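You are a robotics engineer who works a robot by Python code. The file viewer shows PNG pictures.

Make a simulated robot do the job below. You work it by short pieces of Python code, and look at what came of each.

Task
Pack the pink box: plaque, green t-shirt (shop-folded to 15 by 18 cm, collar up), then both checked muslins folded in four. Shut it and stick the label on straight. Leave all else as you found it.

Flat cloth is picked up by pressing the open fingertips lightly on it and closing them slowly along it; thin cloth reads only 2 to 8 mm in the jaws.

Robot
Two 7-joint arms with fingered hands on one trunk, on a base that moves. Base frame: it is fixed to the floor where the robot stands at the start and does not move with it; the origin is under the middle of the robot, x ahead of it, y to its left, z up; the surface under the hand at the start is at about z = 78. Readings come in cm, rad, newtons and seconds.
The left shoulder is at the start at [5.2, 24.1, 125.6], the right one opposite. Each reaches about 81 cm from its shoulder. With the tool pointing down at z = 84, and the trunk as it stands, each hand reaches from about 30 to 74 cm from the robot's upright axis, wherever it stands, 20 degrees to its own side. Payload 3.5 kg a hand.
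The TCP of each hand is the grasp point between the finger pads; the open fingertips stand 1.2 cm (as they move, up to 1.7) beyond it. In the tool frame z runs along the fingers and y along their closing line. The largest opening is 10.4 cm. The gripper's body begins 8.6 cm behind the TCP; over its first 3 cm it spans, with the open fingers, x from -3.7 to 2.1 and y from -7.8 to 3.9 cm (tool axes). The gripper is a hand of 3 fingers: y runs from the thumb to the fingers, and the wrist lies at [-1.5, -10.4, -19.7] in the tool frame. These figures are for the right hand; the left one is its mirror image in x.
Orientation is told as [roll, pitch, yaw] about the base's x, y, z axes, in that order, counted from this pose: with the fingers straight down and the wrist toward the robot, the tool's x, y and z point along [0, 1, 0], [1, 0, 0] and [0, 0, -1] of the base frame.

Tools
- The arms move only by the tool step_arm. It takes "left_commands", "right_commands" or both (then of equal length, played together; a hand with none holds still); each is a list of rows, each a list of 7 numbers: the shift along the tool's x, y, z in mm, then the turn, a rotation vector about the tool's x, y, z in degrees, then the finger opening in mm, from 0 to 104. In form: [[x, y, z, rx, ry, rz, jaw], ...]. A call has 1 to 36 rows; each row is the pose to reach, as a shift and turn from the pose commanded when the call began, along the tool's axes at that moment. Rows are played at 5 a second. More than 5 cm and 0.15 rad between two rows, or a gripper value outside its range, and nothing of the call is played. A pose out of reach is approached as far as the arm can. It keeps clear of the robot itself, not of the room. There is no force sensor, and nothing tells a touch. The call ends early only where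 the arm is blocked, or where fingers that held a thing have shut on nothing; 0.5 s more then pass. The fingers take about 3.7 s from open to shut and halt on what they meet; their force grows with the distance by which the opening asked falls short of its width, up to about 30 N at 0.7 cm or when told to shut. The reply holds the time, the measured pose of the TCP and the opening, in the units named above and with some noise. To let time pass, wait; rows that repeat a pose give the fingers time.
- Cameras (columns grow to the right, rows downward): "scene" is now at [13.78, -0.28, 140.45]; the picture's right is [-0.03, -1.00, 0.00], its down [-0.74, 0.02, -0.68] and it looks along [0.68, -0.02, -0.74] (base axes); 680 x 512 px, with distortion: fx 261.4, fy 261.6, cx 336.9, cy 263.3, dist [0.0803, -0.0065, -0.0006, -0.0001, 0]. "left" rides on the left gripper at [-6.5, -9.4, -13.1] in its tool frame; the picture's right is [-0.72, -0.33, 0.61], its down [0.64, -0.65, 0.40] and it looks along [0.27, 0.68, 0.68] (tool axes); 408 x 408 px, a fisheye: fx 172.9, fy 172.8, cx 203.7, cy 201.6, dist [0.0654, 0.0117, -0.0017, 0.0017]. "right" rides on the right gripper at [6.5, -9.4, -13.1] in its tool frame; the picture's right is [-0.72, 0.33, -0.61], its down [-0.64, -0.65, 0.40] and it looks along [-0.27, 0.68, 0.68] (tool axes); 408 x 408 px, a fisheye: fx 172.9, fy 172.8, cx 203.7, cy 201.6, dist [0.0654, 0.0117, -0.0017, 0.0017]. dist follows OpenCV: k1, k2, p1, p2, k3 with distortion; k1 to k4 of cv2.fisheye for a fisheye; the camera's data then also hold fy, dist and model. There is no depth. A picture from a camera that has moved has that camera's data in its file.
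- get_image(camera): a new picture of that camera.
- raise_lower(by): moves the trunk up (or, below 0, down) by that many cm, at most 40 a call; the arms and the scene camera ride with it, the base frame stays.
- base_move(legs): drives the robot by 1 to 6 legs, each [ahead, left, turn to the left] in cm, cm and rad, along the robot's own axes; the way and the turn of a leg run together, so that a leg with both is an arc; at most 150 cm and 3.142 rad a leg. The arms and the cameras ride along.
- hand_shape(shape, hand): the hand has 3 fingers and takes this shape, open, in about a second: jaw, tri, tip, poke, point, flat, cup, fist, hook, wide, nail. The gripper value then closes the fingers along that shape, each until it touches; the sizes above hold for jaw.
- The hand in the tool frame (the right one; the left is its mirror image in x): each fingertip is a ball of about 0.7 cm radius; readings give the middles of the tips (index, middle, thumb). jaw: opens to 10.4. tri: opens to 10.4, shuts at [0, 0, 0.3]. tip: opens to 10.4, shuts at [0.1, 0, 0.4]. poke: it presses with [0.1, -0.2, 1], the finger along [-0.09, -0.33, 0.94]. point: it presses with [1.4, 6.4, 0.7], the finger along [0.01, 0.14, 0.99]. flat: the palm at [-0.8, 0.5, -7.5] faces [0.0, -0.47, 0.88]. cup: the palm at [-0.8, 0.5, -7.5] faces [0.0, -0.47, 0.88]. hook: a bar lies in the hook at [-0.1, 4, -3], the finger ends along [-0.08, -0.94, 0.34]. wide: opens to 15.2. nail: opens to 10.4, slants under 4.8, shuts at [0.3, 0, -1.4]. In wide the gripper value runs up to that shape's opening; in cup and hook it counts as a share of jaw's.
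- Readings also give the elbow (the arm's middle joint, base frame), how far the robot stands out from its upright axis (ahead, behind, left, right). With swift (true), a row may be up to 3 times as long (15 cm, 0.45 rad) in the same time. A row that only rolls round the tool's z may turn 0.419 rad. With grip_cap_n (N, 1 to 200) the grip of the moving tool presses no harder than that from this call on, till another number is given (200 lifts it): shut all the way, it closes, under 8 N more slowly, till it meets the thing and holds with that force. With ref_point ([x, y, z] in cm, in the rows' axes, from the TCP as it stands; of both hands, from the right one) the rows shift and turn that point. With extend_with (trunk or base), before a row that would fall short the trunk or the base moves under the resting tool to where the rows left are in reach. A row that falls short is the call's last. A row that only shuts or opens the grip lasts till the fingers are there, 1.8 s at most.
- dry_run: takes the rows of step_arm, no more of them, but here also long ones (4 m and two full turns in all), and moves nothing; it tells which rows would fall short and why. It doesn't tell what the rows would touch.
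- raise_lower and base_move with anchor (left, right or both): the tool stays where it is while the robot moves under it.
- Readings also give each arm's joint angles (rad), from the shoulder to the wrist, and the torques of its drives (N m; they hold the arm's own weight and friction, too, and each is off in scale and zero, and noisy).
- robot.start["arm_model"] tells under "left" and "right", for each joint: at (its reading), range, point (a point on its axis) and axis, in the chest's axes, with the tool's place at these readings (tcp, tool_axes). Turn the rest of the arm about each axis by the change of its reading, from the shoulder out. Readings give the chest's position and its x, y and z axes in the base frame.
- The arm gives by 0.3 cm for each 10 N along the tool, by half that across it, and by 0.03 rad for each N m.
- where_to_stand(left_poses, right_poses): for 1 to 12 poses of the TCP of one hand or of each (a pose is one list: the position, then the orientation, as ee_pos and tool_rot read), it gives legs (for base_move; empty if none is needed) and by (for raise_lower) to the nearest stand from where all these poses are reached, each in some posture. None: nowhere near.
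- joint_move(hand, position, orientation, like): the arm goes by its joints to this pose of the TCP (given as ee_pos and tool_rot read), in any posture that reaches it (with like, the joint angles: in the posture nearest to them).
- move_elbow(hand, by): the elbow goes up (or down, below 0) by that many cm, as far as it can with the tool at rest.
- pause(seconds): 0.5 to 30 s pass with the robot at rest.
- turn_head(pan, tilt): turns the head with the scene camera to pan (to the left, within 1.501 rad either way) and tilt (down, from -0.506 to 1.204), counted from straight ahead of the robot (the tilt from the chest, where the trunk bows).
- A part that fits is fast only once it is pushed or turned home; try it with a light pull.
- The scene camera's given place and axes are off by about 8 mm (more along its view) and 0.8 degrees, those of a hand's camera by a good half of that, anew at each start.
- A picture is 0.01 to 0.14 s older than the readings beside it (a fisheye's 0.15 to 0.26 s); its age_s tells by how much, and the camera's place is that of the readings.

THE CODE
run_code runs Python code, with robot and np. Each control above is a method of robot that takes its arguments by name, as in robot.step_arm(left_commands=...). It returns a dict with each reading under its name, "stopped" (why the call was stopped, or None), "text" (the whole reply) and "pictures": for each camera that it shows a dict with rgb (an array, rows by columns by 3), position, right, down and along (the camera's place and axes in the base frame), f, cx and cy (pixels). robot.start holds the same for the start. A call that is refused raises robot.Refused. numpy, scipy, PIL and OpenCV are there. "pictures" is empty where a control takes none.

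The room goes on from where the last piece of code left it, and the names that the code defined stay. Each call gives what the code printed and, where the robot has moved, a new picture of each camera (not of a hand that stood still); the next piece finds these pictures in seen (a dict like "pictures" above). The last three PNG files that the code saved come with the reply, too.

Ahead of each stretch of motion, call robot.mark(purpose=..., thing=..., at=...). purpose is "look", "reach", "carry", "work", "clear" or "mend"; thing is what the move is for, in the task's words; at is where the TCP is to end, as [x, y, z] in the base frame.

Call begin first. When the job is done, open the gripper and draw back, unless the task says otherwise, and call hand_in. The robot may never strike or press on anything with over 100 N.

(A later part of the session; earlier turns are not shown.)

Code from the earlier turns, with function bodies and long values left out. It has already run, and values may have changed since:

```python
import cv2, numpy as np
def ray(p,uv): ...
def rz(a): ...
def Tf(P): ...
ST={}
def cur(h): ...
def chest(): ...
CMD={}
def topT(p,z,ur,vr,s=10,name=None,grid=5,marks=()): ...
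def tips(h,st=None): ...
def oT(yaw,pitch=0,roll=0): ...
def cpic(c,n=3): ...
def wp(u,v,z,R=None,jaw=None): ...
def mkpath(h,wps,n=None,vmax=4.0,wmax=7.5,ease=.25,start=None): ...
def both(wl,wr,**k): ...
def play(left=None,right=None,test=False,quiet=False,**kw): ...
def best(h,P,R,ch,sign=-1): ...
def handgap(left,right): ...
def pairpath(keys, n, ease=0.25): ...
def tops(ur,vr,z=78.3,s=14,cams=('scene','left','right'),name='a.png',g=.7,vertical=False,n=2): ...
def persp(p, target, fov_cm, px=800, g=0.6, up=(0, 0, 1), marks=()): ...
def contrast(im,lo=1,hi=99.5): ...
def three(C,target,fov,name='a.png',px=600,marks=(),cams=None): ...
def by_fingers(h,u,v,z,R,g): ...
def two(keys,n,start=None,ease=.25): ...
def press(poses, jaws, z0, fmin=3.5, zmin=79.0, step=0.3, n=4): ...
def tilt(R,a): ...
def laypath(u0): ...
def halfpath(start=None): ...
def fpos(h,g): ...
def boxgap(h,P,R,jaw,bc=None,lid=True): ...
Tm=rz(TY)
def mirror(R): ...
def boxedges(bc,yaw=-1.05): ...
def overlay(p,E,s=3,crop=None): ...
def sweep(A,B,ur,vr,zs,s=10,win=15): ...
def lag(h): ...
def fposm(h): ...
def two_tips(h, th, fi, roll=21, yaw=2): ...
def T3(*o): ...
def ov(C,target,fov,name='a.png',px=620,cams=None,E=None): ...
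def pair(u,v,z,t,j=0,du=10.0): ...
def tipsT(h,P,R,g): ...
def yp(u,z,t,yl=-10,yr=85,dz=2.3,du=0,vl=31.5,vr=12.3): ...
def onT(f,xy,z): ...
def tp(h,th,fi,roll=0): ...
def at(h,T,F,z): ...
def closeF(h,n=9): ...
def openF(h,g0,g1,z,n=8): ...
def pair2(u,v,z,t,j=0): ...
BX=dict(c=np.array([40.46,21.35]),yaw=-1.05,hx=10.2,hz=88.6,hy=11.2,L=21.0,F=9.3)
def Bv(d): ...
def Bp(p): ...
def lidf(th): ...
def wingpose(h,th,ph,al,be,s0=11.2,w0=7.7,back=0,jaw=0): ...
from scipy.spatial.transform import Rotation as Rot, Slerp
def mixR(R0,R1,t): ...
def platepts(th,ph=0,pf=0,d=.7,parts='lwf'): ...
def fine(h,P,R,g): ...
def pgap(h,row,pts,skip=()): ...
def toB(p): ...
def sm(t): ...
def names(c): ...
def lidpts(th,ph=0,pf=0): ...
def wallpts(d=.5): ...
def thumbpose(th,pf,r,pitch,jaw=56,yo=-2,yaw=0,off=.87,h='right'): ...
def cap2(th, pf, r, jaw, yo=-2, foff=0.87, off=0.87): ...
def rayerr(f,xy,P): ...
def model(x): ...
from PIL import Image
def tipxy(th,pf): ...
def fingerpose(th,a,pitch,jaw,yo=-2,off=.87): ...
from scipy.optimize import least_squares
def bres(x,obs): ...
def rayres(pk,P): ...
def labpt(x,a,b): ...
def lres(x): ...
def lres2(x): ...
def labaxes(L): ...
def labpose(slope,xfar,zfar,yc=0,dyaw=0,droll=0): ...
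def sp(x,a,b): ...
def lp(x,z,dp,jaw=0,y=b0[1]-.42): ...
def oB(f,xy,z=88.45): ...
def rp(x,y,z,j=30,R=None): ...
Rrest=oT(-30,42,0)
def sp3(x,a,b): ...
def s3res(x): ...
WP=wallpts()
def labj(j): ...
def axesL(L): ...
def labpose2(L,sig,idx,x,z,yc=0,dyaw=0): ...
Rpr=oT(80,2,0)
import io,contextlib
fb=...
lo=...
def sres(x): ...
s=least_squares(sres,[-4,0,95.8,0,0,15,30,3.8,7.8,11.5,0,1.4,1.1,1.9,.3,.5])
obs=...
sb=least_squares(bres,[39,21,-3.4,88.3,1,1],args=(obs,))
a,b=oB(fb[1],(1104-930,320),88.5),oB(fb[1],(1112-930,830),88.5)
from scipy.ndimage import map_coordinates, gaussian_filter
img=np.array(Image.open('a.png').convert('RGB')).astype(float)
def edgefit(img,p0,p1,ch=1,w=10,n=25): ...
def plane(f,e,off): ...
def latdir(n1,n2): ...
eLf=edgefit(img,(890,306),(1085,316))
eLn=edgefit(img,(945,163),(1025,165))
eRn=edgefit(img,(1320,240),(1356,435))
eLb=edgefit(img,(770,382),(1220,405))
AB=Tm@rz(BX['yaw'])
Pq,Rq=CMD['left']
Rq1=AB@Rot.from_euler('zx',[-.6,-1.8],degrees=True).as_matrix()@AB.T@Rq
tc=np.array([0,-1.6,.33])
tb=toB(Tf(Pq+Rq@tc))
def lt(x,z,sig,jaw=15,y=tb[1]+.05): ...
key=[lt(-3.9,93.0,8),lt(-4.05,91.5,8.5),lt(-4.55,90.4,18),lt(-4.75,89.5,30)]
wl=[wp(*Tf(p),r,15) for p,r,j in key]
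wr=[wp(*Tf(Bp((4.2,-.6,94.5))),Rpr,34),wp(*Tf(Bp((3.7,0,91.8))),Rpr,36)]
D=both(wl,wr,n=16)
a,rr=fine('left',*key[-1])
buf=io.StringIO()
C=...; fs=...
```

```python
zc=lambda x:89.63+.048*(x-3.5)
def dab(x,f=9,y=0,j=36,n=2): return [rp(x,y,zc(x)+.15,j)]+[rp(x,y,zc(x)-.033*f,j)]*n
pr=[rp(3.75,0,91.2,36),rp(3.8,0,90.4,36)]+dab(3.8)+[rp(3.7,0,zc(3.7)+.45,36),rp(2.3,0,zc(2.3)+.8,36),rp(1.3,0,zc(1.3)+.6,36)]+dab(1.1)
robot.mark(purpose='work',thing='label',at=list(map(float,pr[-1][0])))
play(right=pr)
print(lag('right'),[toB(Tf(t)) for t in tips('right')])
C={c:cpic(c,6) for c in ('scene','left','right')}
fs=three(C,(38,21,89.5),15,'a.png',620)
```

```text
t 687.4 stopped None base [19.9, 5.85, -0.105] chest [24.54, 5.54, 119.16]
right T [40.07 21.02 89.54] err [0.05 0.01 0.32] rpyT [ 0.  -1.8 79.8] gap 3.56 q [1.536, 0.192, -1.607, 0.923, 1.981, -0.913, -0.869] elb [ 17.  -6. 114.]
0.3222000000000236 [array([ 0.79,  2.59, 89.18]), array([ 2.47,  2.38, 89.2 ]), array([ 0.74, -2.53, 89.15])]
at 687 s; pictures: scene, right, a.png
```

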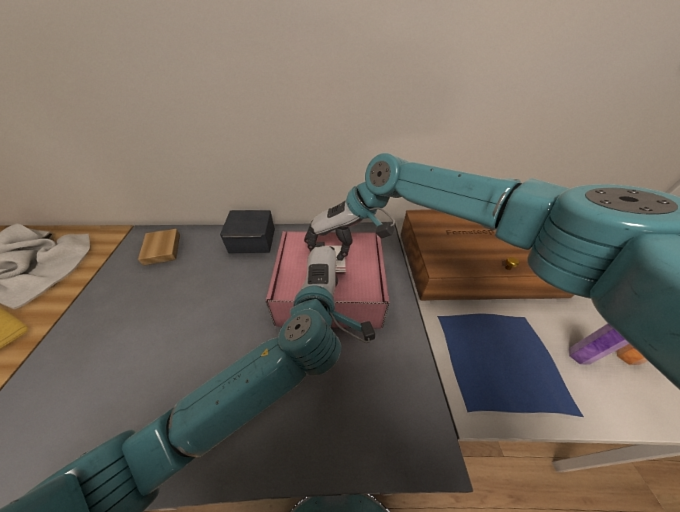

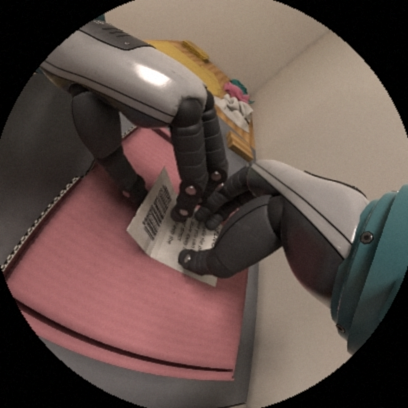

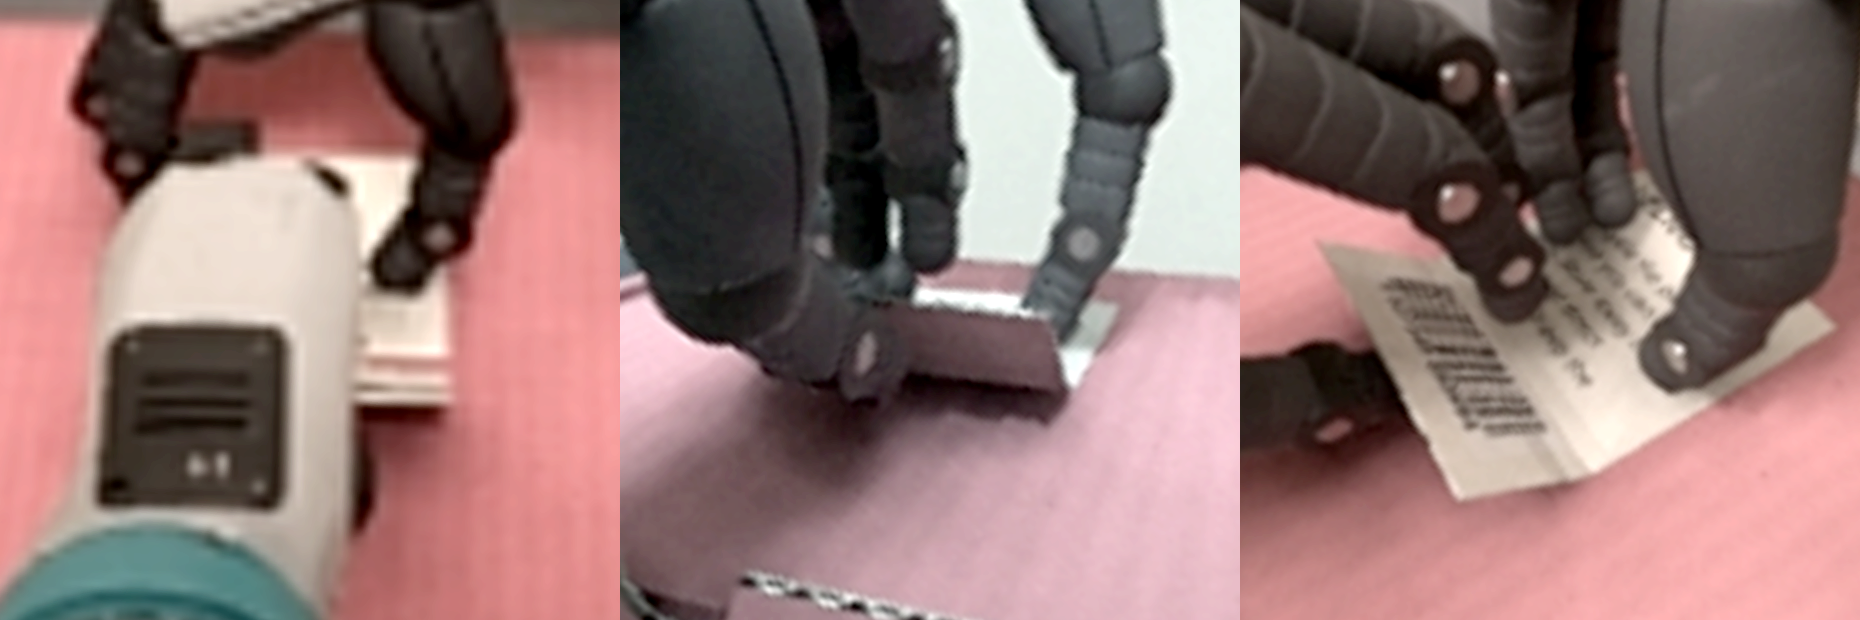

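```python
NR=T3(fs[0]((452,403)),fs[1]((1050-620,318)),fs[2]((1457-1240,500))); KR=T3(fs[1]((1068-620,392)),fs[2]((1592-1240,474)))
print('NR',toB(NR[0]),NR[1],'KR',toB(KR[0]),KR[1],'KR on lid',oB(fs[1],(1068-620,392),88.32),oB(fs[2],(1592-1240,474),88.32),'FR',oB(fs[2],(1835-1240,327),88.65))
Pc,Rc=cur('left'); print('thumb',toB(Tf(Pc+Rc@tc)),[toB(Tf(t)) for t in tips('left')], ST['left_fingertips'])
fz=three(C,Tf(Bp((-3.5,0,89.5))),9,'b.png',620,marks=[Tf(Pc+Rc@tc),Tf(Pc+Rc@np.array([-.6,1.45,.4]))])
rrow=(CMD['right'][0],CMD['right'][1],36)
def fgap(l,r):
    a,ra=fine('left',*l); b,rb=fine('right',*r); d=np.linalg.norm(a[:,None]-b[None],axis=2)-ra[:,None]-rb[None]; return round(float(d.min()),1),tuple(map(int,np.unravel_index(d.argmin(),d.shape)))
for sig,j in ((30,15),(40,15),(50,15),(50,11),(60,11)):
    l=lt(-5.1,89.05,sig,j); print(sig,j,fgap(l,rrow),handgap([l],[rrow]),[toB(t) for t in tipsT('left',*l)],np.round(best('left',l[0],l[1],chest())[0],2))
```

```text
NR [-4.89 -3.8  90.68] [0.25 0.18 0.13] KR [-1.94 -3.78 88.21] [0.01 0.01] KR on lid [-2.27 -3.85 88.32] [-1.98 -3.82 88.32] FR [ 5.37 -3.7  88.65]
thumb [-4.6  -0.07 89.34] [array([-2.25, -0.46, 91.28]), array([-2.2 ,  1.25, 91.29]), array([-4.65, -0.12, 89.31])] [[-0.57, 1.42, 0.43], [1.14, 1.57, 0.43], [-0.05, -1.66, 0.32]]
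30 15 (2.8, (5, 1)) [1.1] [array([-2.74, -0.67, 91.03]), array([-2.8 ,  1.03, 90.95]), array([-5.01, -0.22, 89.17])] 0.64
40 15 (2.2, (7, 3)) [0.3] [array([-2.43, -0.66, 90.59]), array([-2.5 ,  1.03, 90.52]), array([-4.99, -0.23, 89.15])] 0.61
50 15 (1.6, (8, 15)) [-0.2] [array([-2.2 , -0.66, 90.1 ]), array([-2.28,  1.04, 90.04]), array([-4.97, -0.22, 89.13])] 0.59
50 11 (1.8, (4, 16)) [0.] [array([-2.58, -0.68, 89.95]), array([-2.65,  1.01, 89.9 ]), array([-4.97, -0.22, 89.13])] 0.58
60 11 (0.6, (9, 15)) [-0.2] [array([-2.46, -0.69, 89.5 ]), array([-2.54,  1.01, 89.46]), array([-4.96, -0.22, 89.11])] 0.65
at 687 s; pictures: b.png
```

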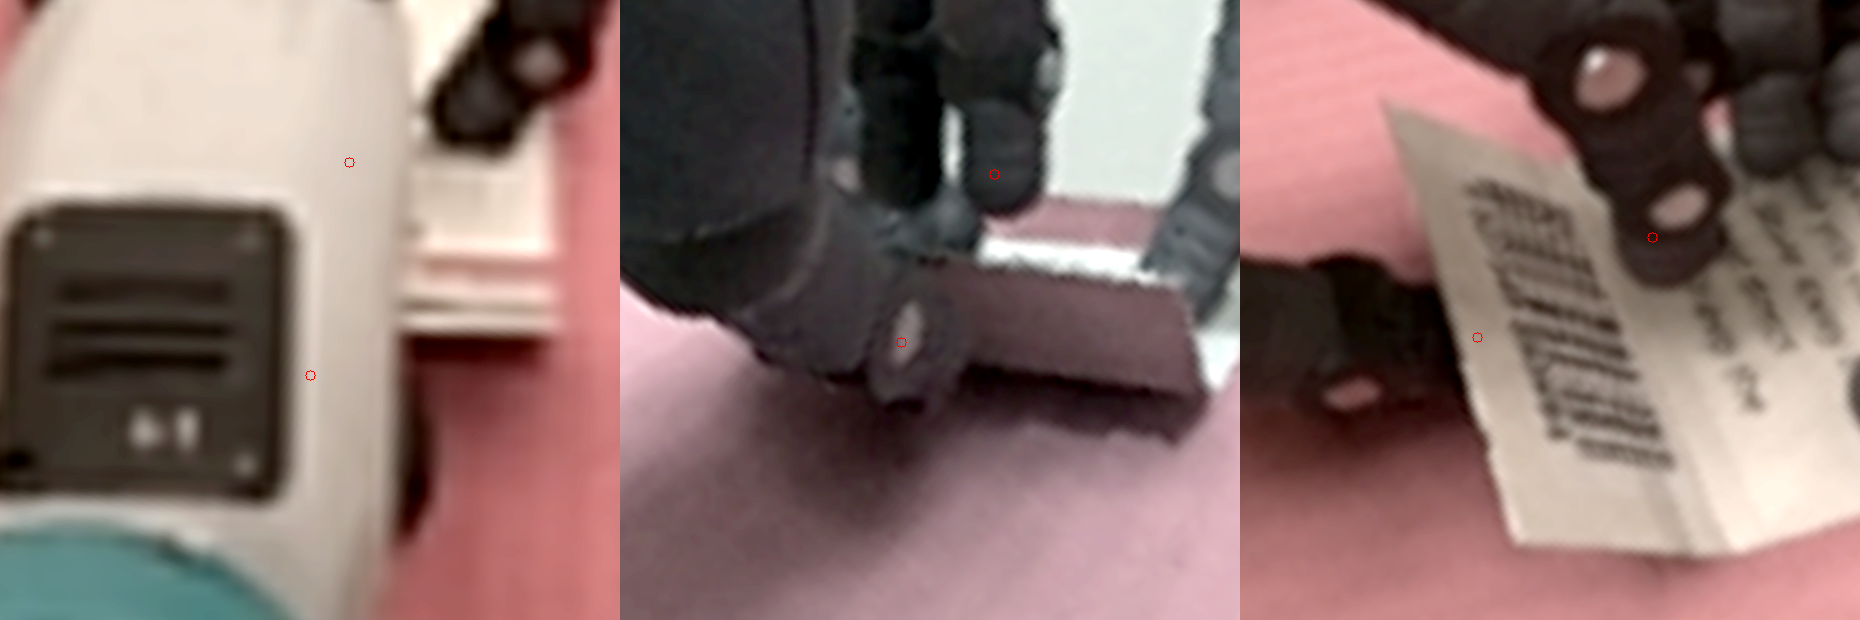

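```python
def leanR(a): return AB@Rot.from_euler('y',a,degrees=True).as_matrix()@AB.T@Rpr
def rpl(x,a,f=9,j=36,y=0):
    R=leanR(a); c=np.array([0,0,.36]); return (Bp((x,y,zc(x)-.36-.033*f+.0018*a))-R@c,R,j)
Ls=[lt(-4.8,89.45,33),lt(-4.9,89.35,38),lt(-5.0,89.25,43),lt(-5.1,89.15,47.5),lt(-5.15,89.1,50),lt(-5.2,89.08,51),lt(-5.45,89.07,51),lt(-5.7,89.06,51)]
Rs=[rpl(1.1,a) for a in (2,4.5,7,9,10,10,10,10)]
print([fgap(l,r) for l,r in zip(Ls,Rs)],handgap(Ls,Rs)); print([toB(t) for t in tipsT('right',*Rs[-1])],[toB(t) for t in tipsT('right',*rrow)])
buf=io.StringIO()
with contextlib.redirect_stdout(buf): play(left=Ls,right=Rs,test=True)
print(buf.getvalue())
if 'every row is in reach' in buf.getvalue() and handgap(Ls,Rs).min()>.3:
    robot.mark(purpose='mend',thing='label',at=list(map(float,Ls[-1][0])))
    play(left=Ls,right=Rs)
    Pc,Rc=cur('left'); print('thumb',toB(Tf(Pc+Rc@tc)),[toB(Tf(t)) for t in tips('left')],lag('right'))
    C={c:cpic(c,6) for c in ('scene','left','right')}
    fz=three(C,Tf(Bp((-3,0,89.5))),12,'b.png',620,marks=[Tf(Pc+Rc@tc),Tf(Bp((-2.05,-3.8,88.3)))])
```

```text
[(2.5, (5, 1)), (2.5, (5, 1)), (2.4, (5, 0)), (2.3, (5, 0)), (2.2, (5, 0)), (2.2, (5, 0)), (2.4, (5, 0)), (2.7, (5, 0))] [0.7 0.7 0.8 0.9 0.9 0.9 1.1 1.3]
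[array([ 0.78,  2.55, 88.98]), array([ 2.45,  2.37, 88.69]), array([ 0.83, -2.49, 88.9 ])] [array([ 0.77,  2.56, 88.91]), array([ 2.47,  2.38, 88.91]), array([ 0.84, -2.47, 88.83])]
8 rows: every row is in reach

t 689.3 stopped None base [19.9, 5.85, -0.105] chest [24.51, 5.54, 119.09]
left T [34.66 21.4  89.86] err [ 0.05  0.17 -0.06] rpyT [ -2.  -20.   -0.4] gap 1.47 q [0.653, 0.091, -0.874, 1.855, -0.293, -1.454, 0.887] elb [ 5. 45. 93.]
right T [40.21 21.01 89.69] err [0.13 0.02 0.46] rpyT [ 9.8 -1.3 79.6] gap 3.41 q [1.517, 0.0, -1.517, 0.476, 2.103, -1.18, -1.045] elb [ 17.  -1. 113.]
thumb [-5.66 -0.06 89.  ] [array([-2.76, -0.46, 89.96]), array([-2.71,  1.26, 89.96]), array([-5.7 , -0.1 , 89.04])] 0.4596514518343042
at 689 s; pictures: scene, right, left, b.png
```

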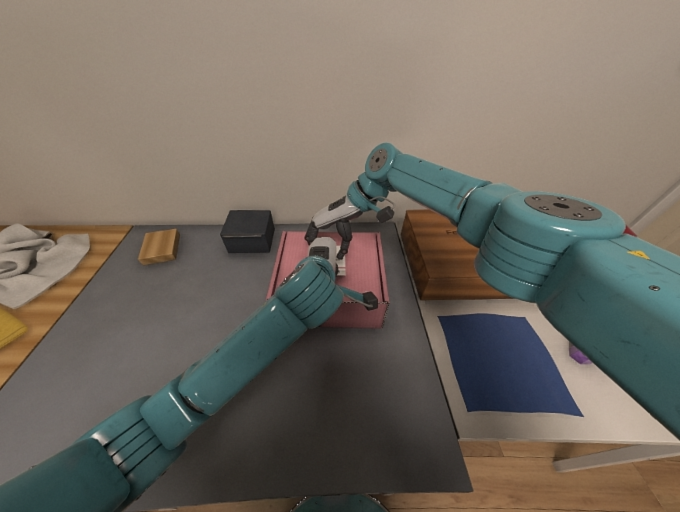

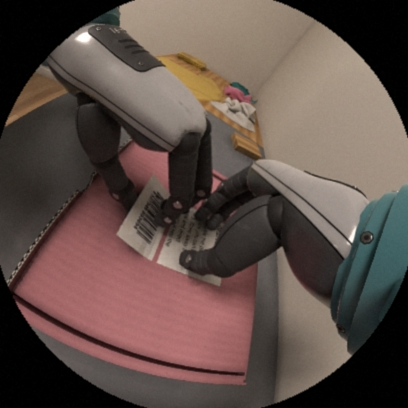

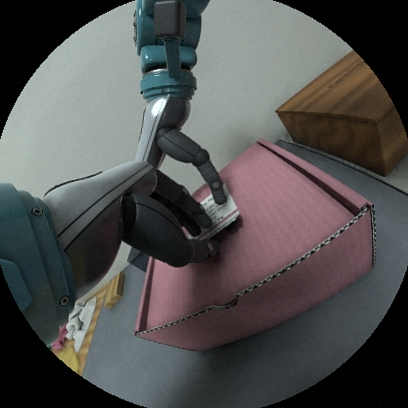

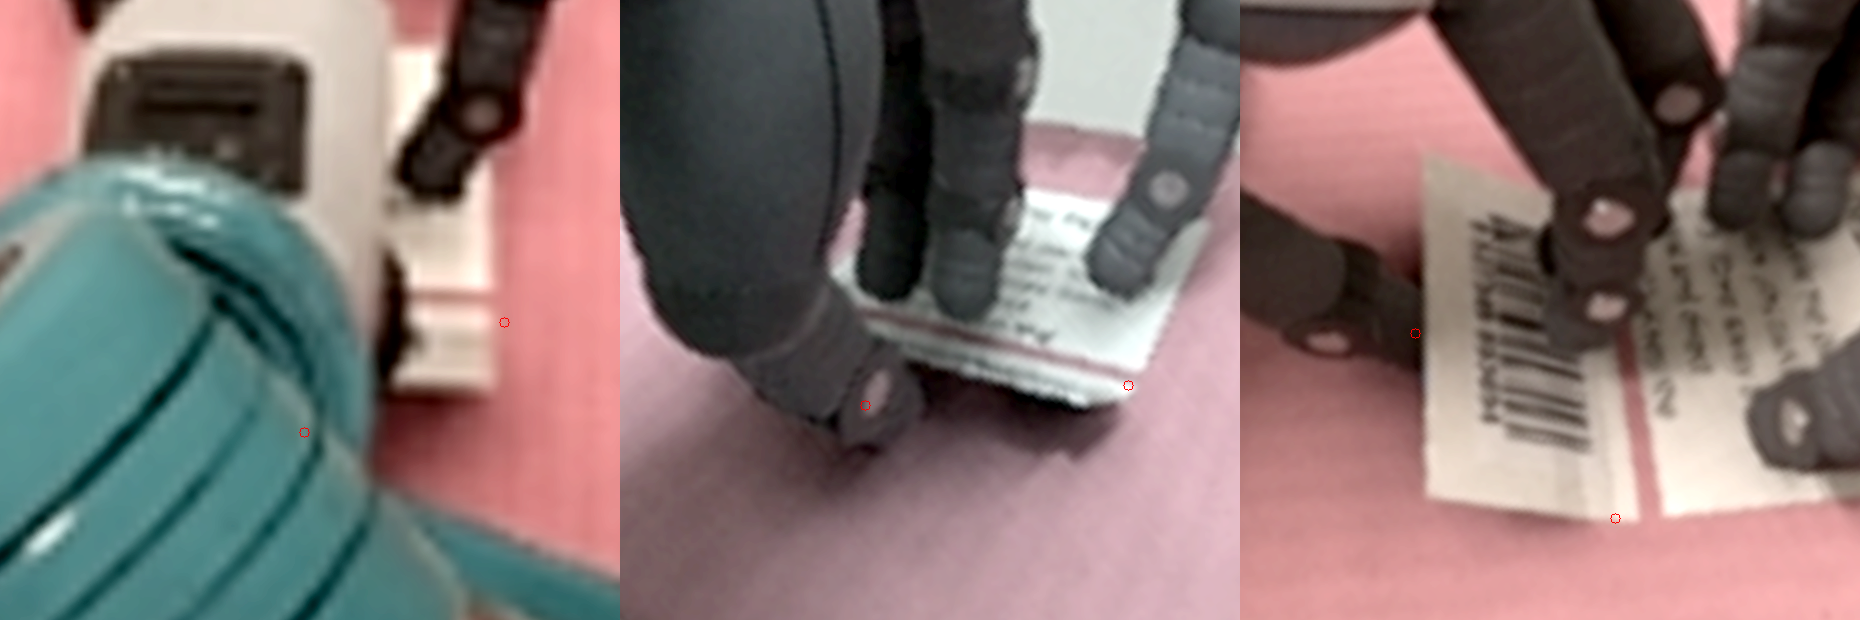

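```python
C={c:cpic(c,10) for c in ('scene','left','right')}
fz=three(C,Tf(Bp((-2.5,-2,88.8))),7,'a.png',930,cams=['left','right'])
mkb=[Tf(Bp((x,y,z))) for x in (-10.7,10.7) for y in (-12.5,12.5) for z in (88.45,78)]
fb=three(C,(39,21,87),36,'b.png',620,marks=mkb)
t1=topT(C['right'],88.35,(30,48),(11,31),s=45,name='c.png',grid=100)
```

```text
at 689 s; pictures: a.png, b.png, c.png
```

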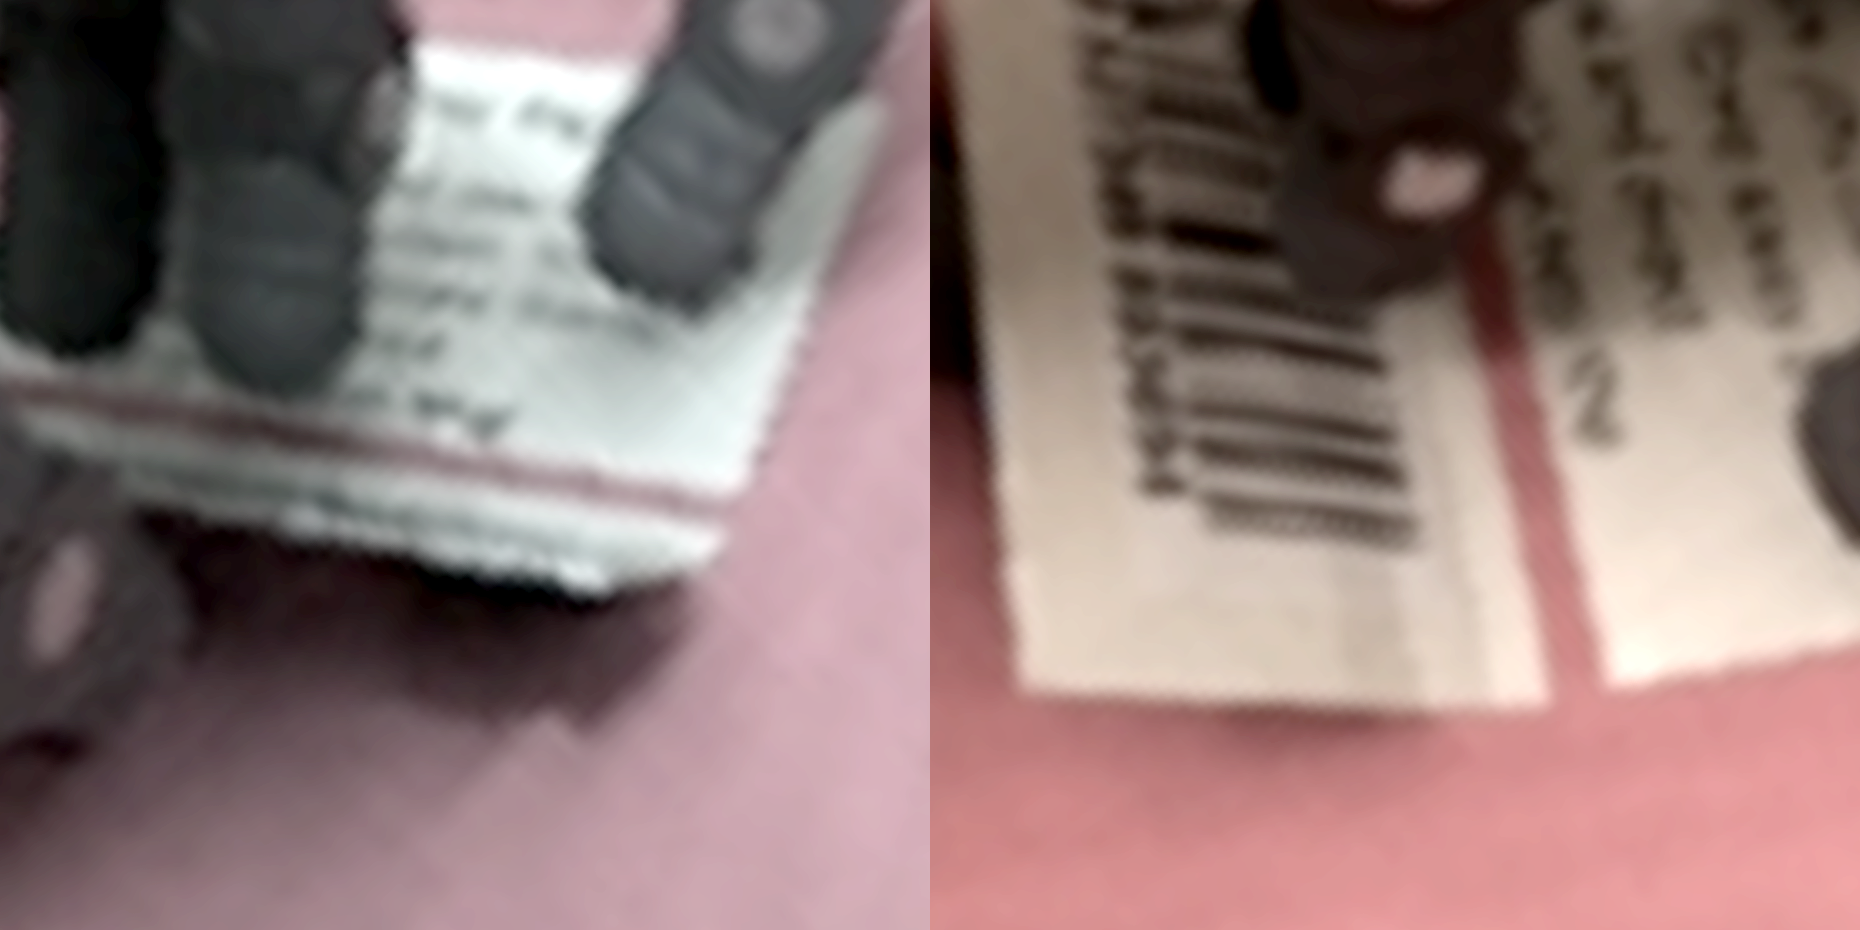

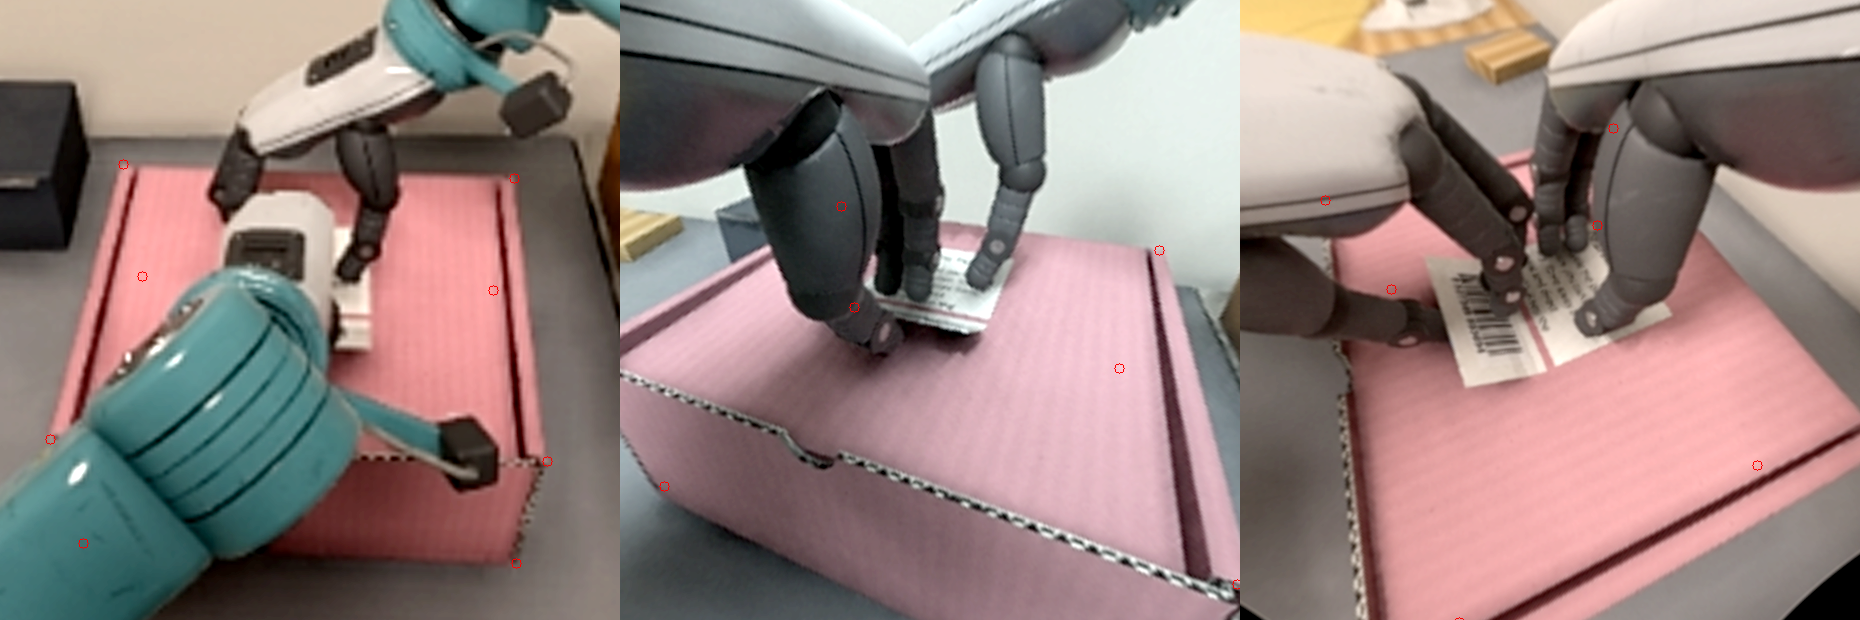

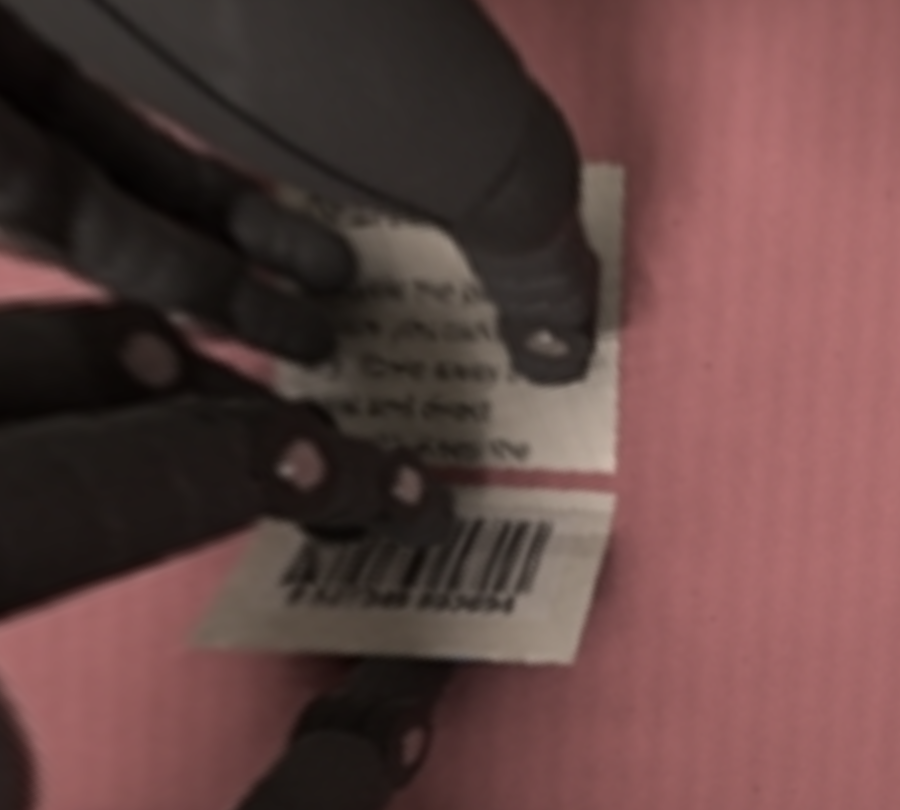

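```python
Ls=[lt(-5.95,89.08,51),lt(-6.3,89.12,51),lt(-6.7,89.2,51),lt(-7.0,89.3,51)]
robot.mark(purpose='clear',thing='label',at=list(map(float,Ls[-1][0])))
play(left=Ls,right=[rpl(1.1,10,6)]*4)
Pc,Rc=cur('left'); print('thumb',toB(Tf(Pc+Rc@tc)),[toB(Tf(t)) for t in tips('left')],lag('right'))
C={c:cpic(c,6) for c in ('scene','left','right')}
fz=three(C,Tf(Bp((-3,0,89.5))),14,'b.png',620,marks=[Tf(Pc+Rc@tc),Tf(Bp((-2.05,-3.8,88.3)))])
```

```text
t 690.6 stopped None base [19.9, 5.85, -0.105] chest [24.51, 5.53, 119.09]
left T [33.29 21.45 90.11] err [-0.02  0.13 -0.05] rpyT [ -1.9 -20.1  -0.4] gap 1.47 q [0.63, 0.098, -0.887, 1.909, -0.311, -1.487, 0.885] elb [ 4. 45. 93.]
right T [40.25 21.03 89.73] err [0.17 0.04 0.4 ] rpyT [ 9.9 -1.2 79.6] gap 3.35 q [1.517, -0.009, -1.515, 0.459, 2.103, -1.187, -1.052] elb [ 17.  -0. 113.]
thumb [-7.03 -0.11 89.25] [array([-4.13, -0.51, 90.21]), array([-4.08,  1.21, 90.21]), array([-7.07, -0.15, 89.29])] 0.4006514518343067
at 691 s; pictures: scene, left, b.png
```

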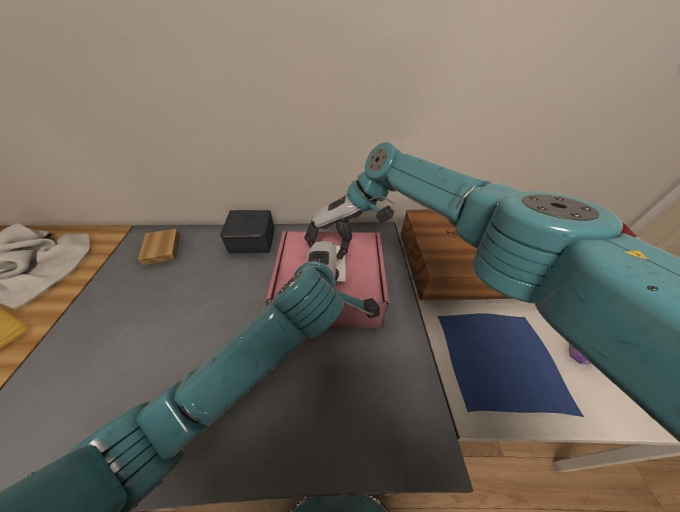

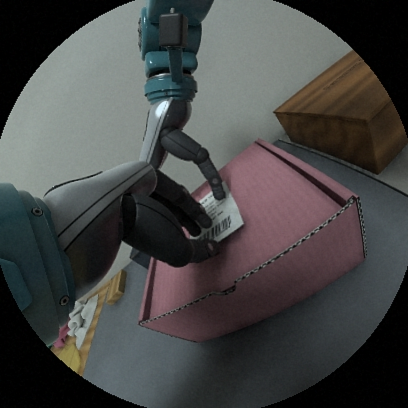

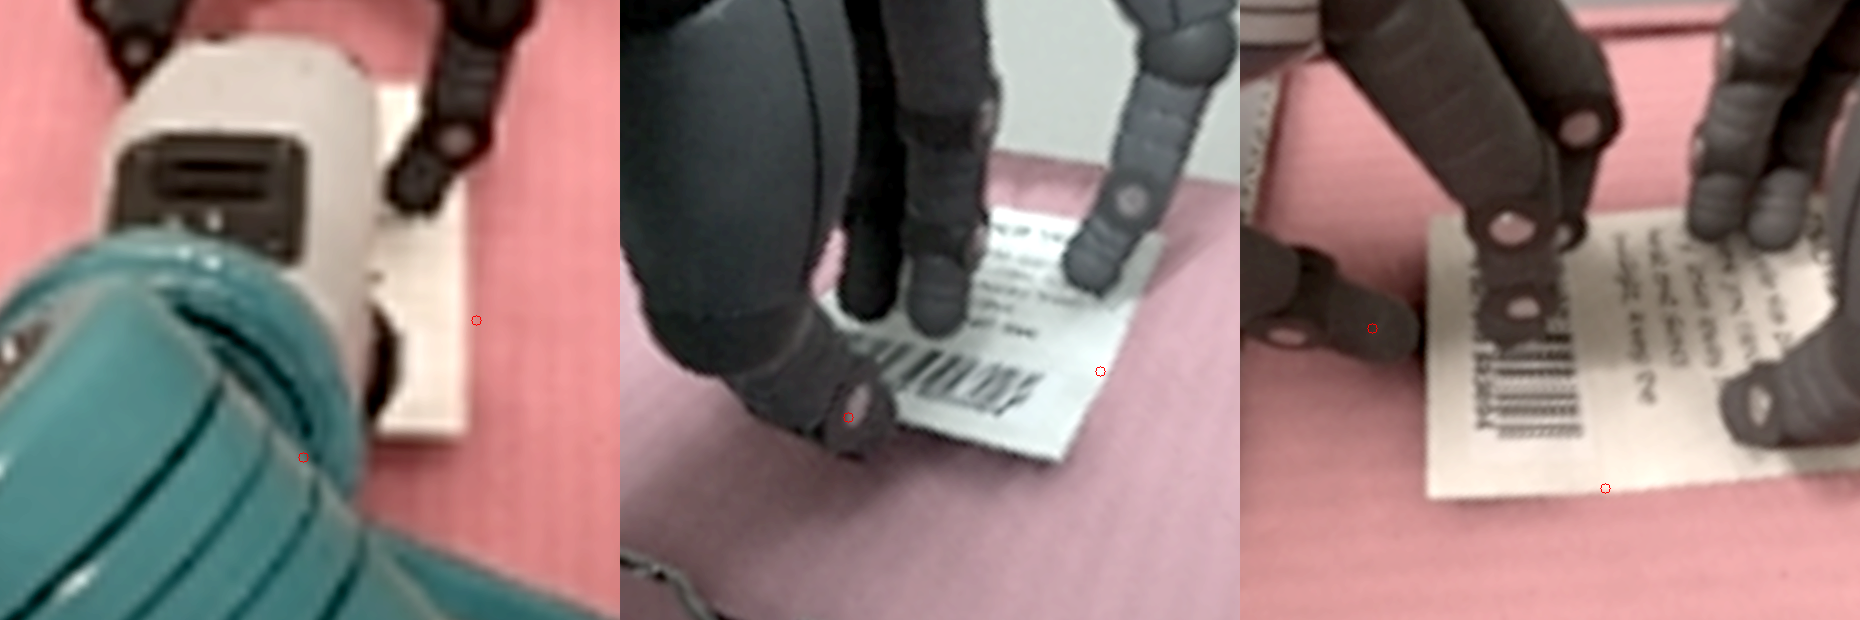

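```python
Rl0=CMD['left'][1]; p1=Tf(CMD['left'][0])
wl=[wp(p1[0]-.6,p1[1]+.3,92.6,Rl0,20),wp(30.5,27,95.8,mixR(Rl0,Rrest,.35),28),wp(28.5,36,97,mixR(Rl0,Rrest,.8),36),wp(28.5,42,97,Rrest,40)]
pl=mkpath('left',wl,n=14)
pr=[rpl(1.1,10,6)]*3+[rpl(1.05,9,-6),rpl(.7,6,-20),rpl(-.1,3,-26),rp(-.8,0,zc(-.8)+.55,36)]+dab(-1.0)+[rp(-1.1,0,zc(-1.1)+.45,36),rp(-2.2,0,zc(-2.2)+.85,36),rp(-3.0,0,zc(-3)+.6,36)]+dab(-3.1,8)+[rp(-3.2,0,zc(-3.2)+.45,36),rp(-4.1,0,zc(-4.1)+.8,36),rp(-4.7,0,zc(-4.7)+.55,36)]+dab(-4.8,8)
pl=pl+[pl[-1]]*(len(pr)-len(pl))
print(len(pr),handgap(pl,pr)); print([pgap('left',r,WP)[0] for r in pl[:14]])
buf=io.StringIO()
with contextlib.redirect_stdout(buf): play(left=pl,right=pr,test=True)
print(buf.getvalue())
if 'every row is in reach' in buf.getvalue() and handgap(pl,pr).min()>1:
    robot.mark(purpose='work',thing='label',at=list(map(float,pr[-1][0])))
    play(left=pl,right=pr)
    print(lag('right'),[toB(Tf(t)) for t in tips('right')])
    C={c:cpic(c,8) for c in ('scene','left','right')}
    fs=three(C,(39,21,88.5),20,'a.png',620)
```

```text
22 [ 2.4  2.3  2.7  3.6  4.2  4.4  5.3  7.1  9.1 11.1 12.6 13.4 14.  14.4 14.5 14.5 14.3 13.9 13.7 13.8 14.  14. ]
[2.5, 3.0, 3.8, 4.5, 5.1, 5.6, 6.0, 6.4, 6.6, 7.2, 8.3, 9.4, 10.2, 10.4]
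22 rows: every row is in reach

t 695.3 stopped None base [19.9, 5.85, -0.105] chest [24.5, 5.53, 119.16]
left T [28.49 42.12 96.98] err [-0.01  0.12 -0.02] rpyT [  0.  -42.  -29.7] gap 3.78 q [0.063, 1.161, -0.312, 2.318, 0.079, -0.346, 0.958] elb [-10.  72. 106.]
right T [34.18 21.35 89.34] err [ 0.05 -0.05  0.37] rpyT [-0.2 -1.7 80. ] gap 3.52 q [1.588, 0.349, -1.723, 1.34, 1.857, -0.75, -0.581] elb [ 17. -11. 115.]
0.37240000000001316 [array([-5.11,  2.52, 88.97]), array([-3.32,  2.31, 89.04]), array([-4.98, -2.66, 89.  ])]
at 695 s; pictures: scene, right, left, a.png
```

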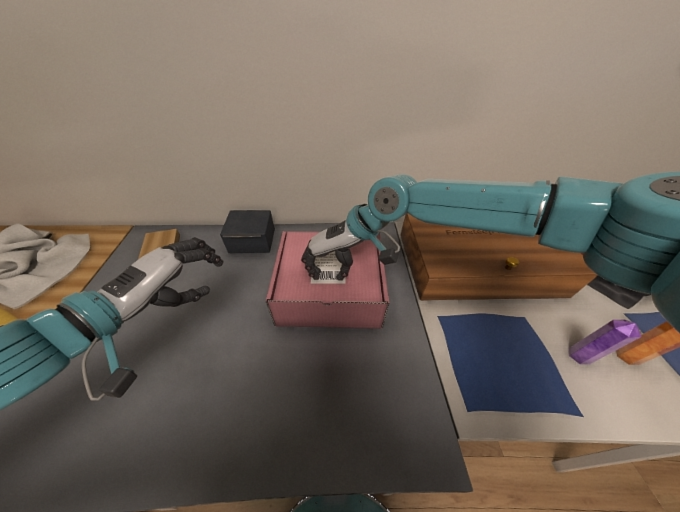

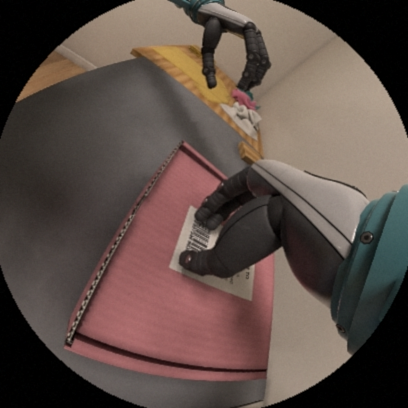

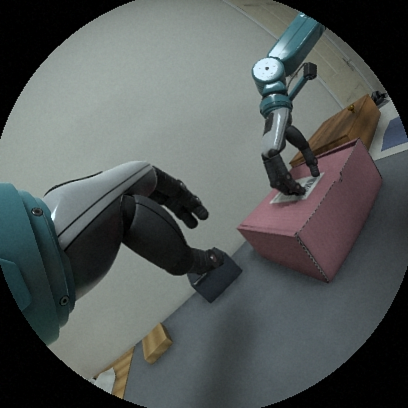

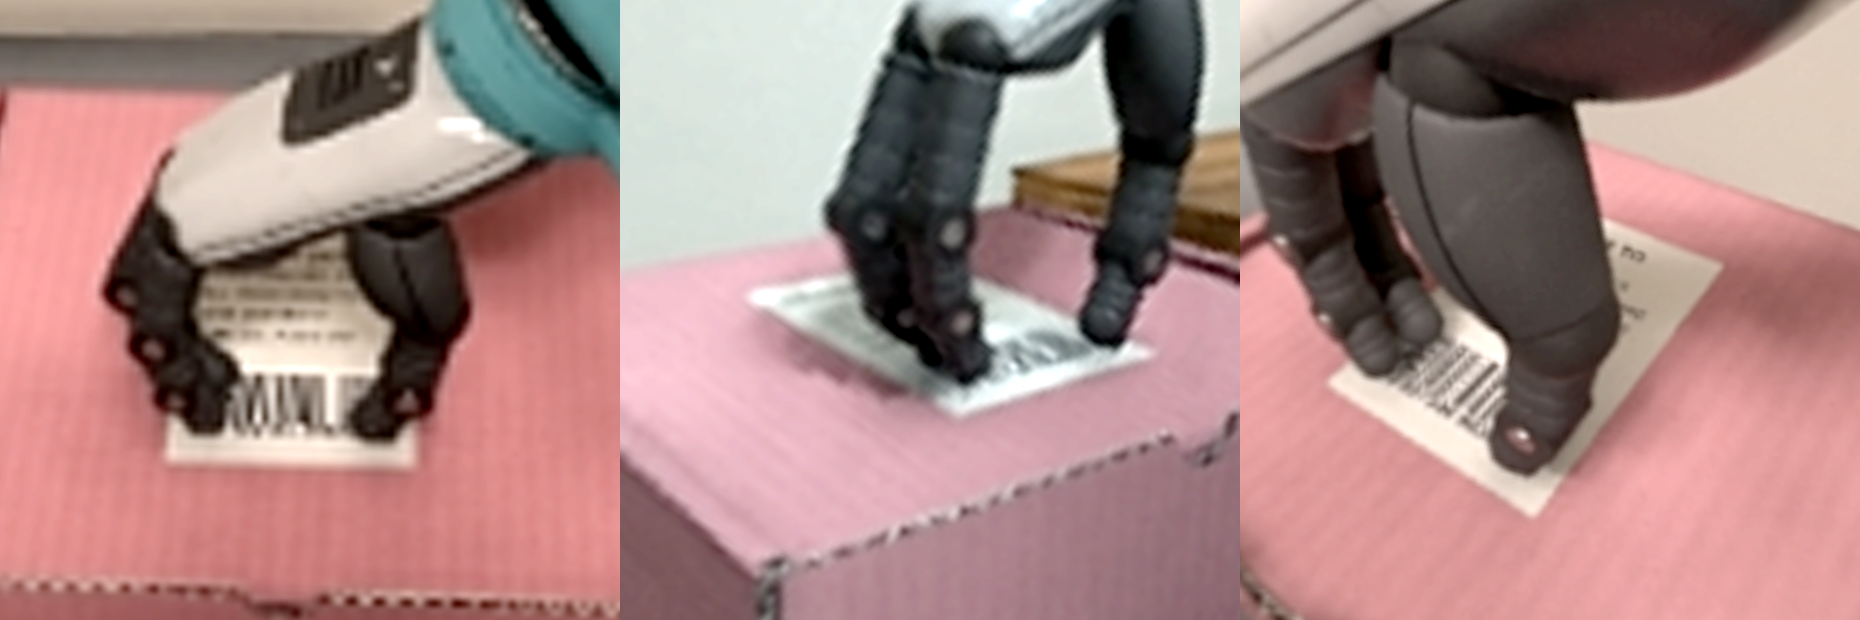

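```python
z2=lambda x:89.35+.035*(x+4.8)
pr=[rp(-4.8,0,z2(-4.8)+.35,32),rp(-4.85,0,z2(-4.8)+.55,26),rp(-4.9,0,z2(-4.8)+.5,20),rp(-4.9,0,z2(-4.8)+.2,16),rp(-4.9,0,z2(-4.9)-.1,16)]+[rp(x,0,z2(x)-.12,16) for x in (-4.5,-3.6,-2.4,-1.1,.2,1.5,2.7,3.6,4.0)]
robot.mark(purpose='work',thing='label',at=list(map(float,pr[-1][0])))
play(right=pr); print(lag('right'))
Rend=oT(40,20,0); p1=Tf(CMD['right'][0])
pr=mkpath('right',[wp(p1[0],p1[1]-.3,92.5,Rpr,24),wp(39,13,98.5,mixR(Rpr,Rend,.5),50),wp(32,4,101,Rend,70)],n=14)
buf=io.StringIO()
with contextlib.redirect_stdout(buf): play(right=pr,test=True)
print(buf.getvalue()); a,rr=fine('right',*pr[-1]); print((a[:,2]-rr).min())
if 'every row is in reach' in buf.getvalue():
    robot.mark(purpose='clear',thing='label',at=list(map(float,pr[-1][0])))
    play(right=pr)
C={c:cpic(c,10) for c in ('scene','left','right')}
fs=three(C,(39,21,87),36,'a.png',620)
t1=topT(C['right'],88.45,(26,52),(6,36),s=30,name='b.png',grid=100)
t2=topT(C['scene'],88.45,(26,52),(6,36),s=30,name='c.png',grid=100)
```

```text
t 699.0 stopped None base [19.9, 5.85, -0.105] chest [24.5, 5.53, 119.15]
right T [42.82 20.83 89.72] err [-0.09  0.02  0.18] rpyT [ 0.2 -1.8 80. ] gap 1.38 q [1.518, 0.047, -1.517, 0.59, 2.011, -1.037, -1.058] elb [ 17.  -2. 113.]
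0.18200000000001637
14 rows: every row is in reach

98.56160761179638
t 702.2 stopped None base [19.9, 5.85, -0.105] chest [24.53, 5.54, 119.19]
right T [ 31.97   3.95 101.03] err [-0.03 -0.05  0.03] rpyT [ -0.1 -20.   40. ] gap 6.81 q [1.778, 1.133, -1.758, 2.138, 1.018, -0.534, 0.616] elb [  3. -29. 119.]
at 702 s; pictures: scene, right, a.png, b.png, c.png
```

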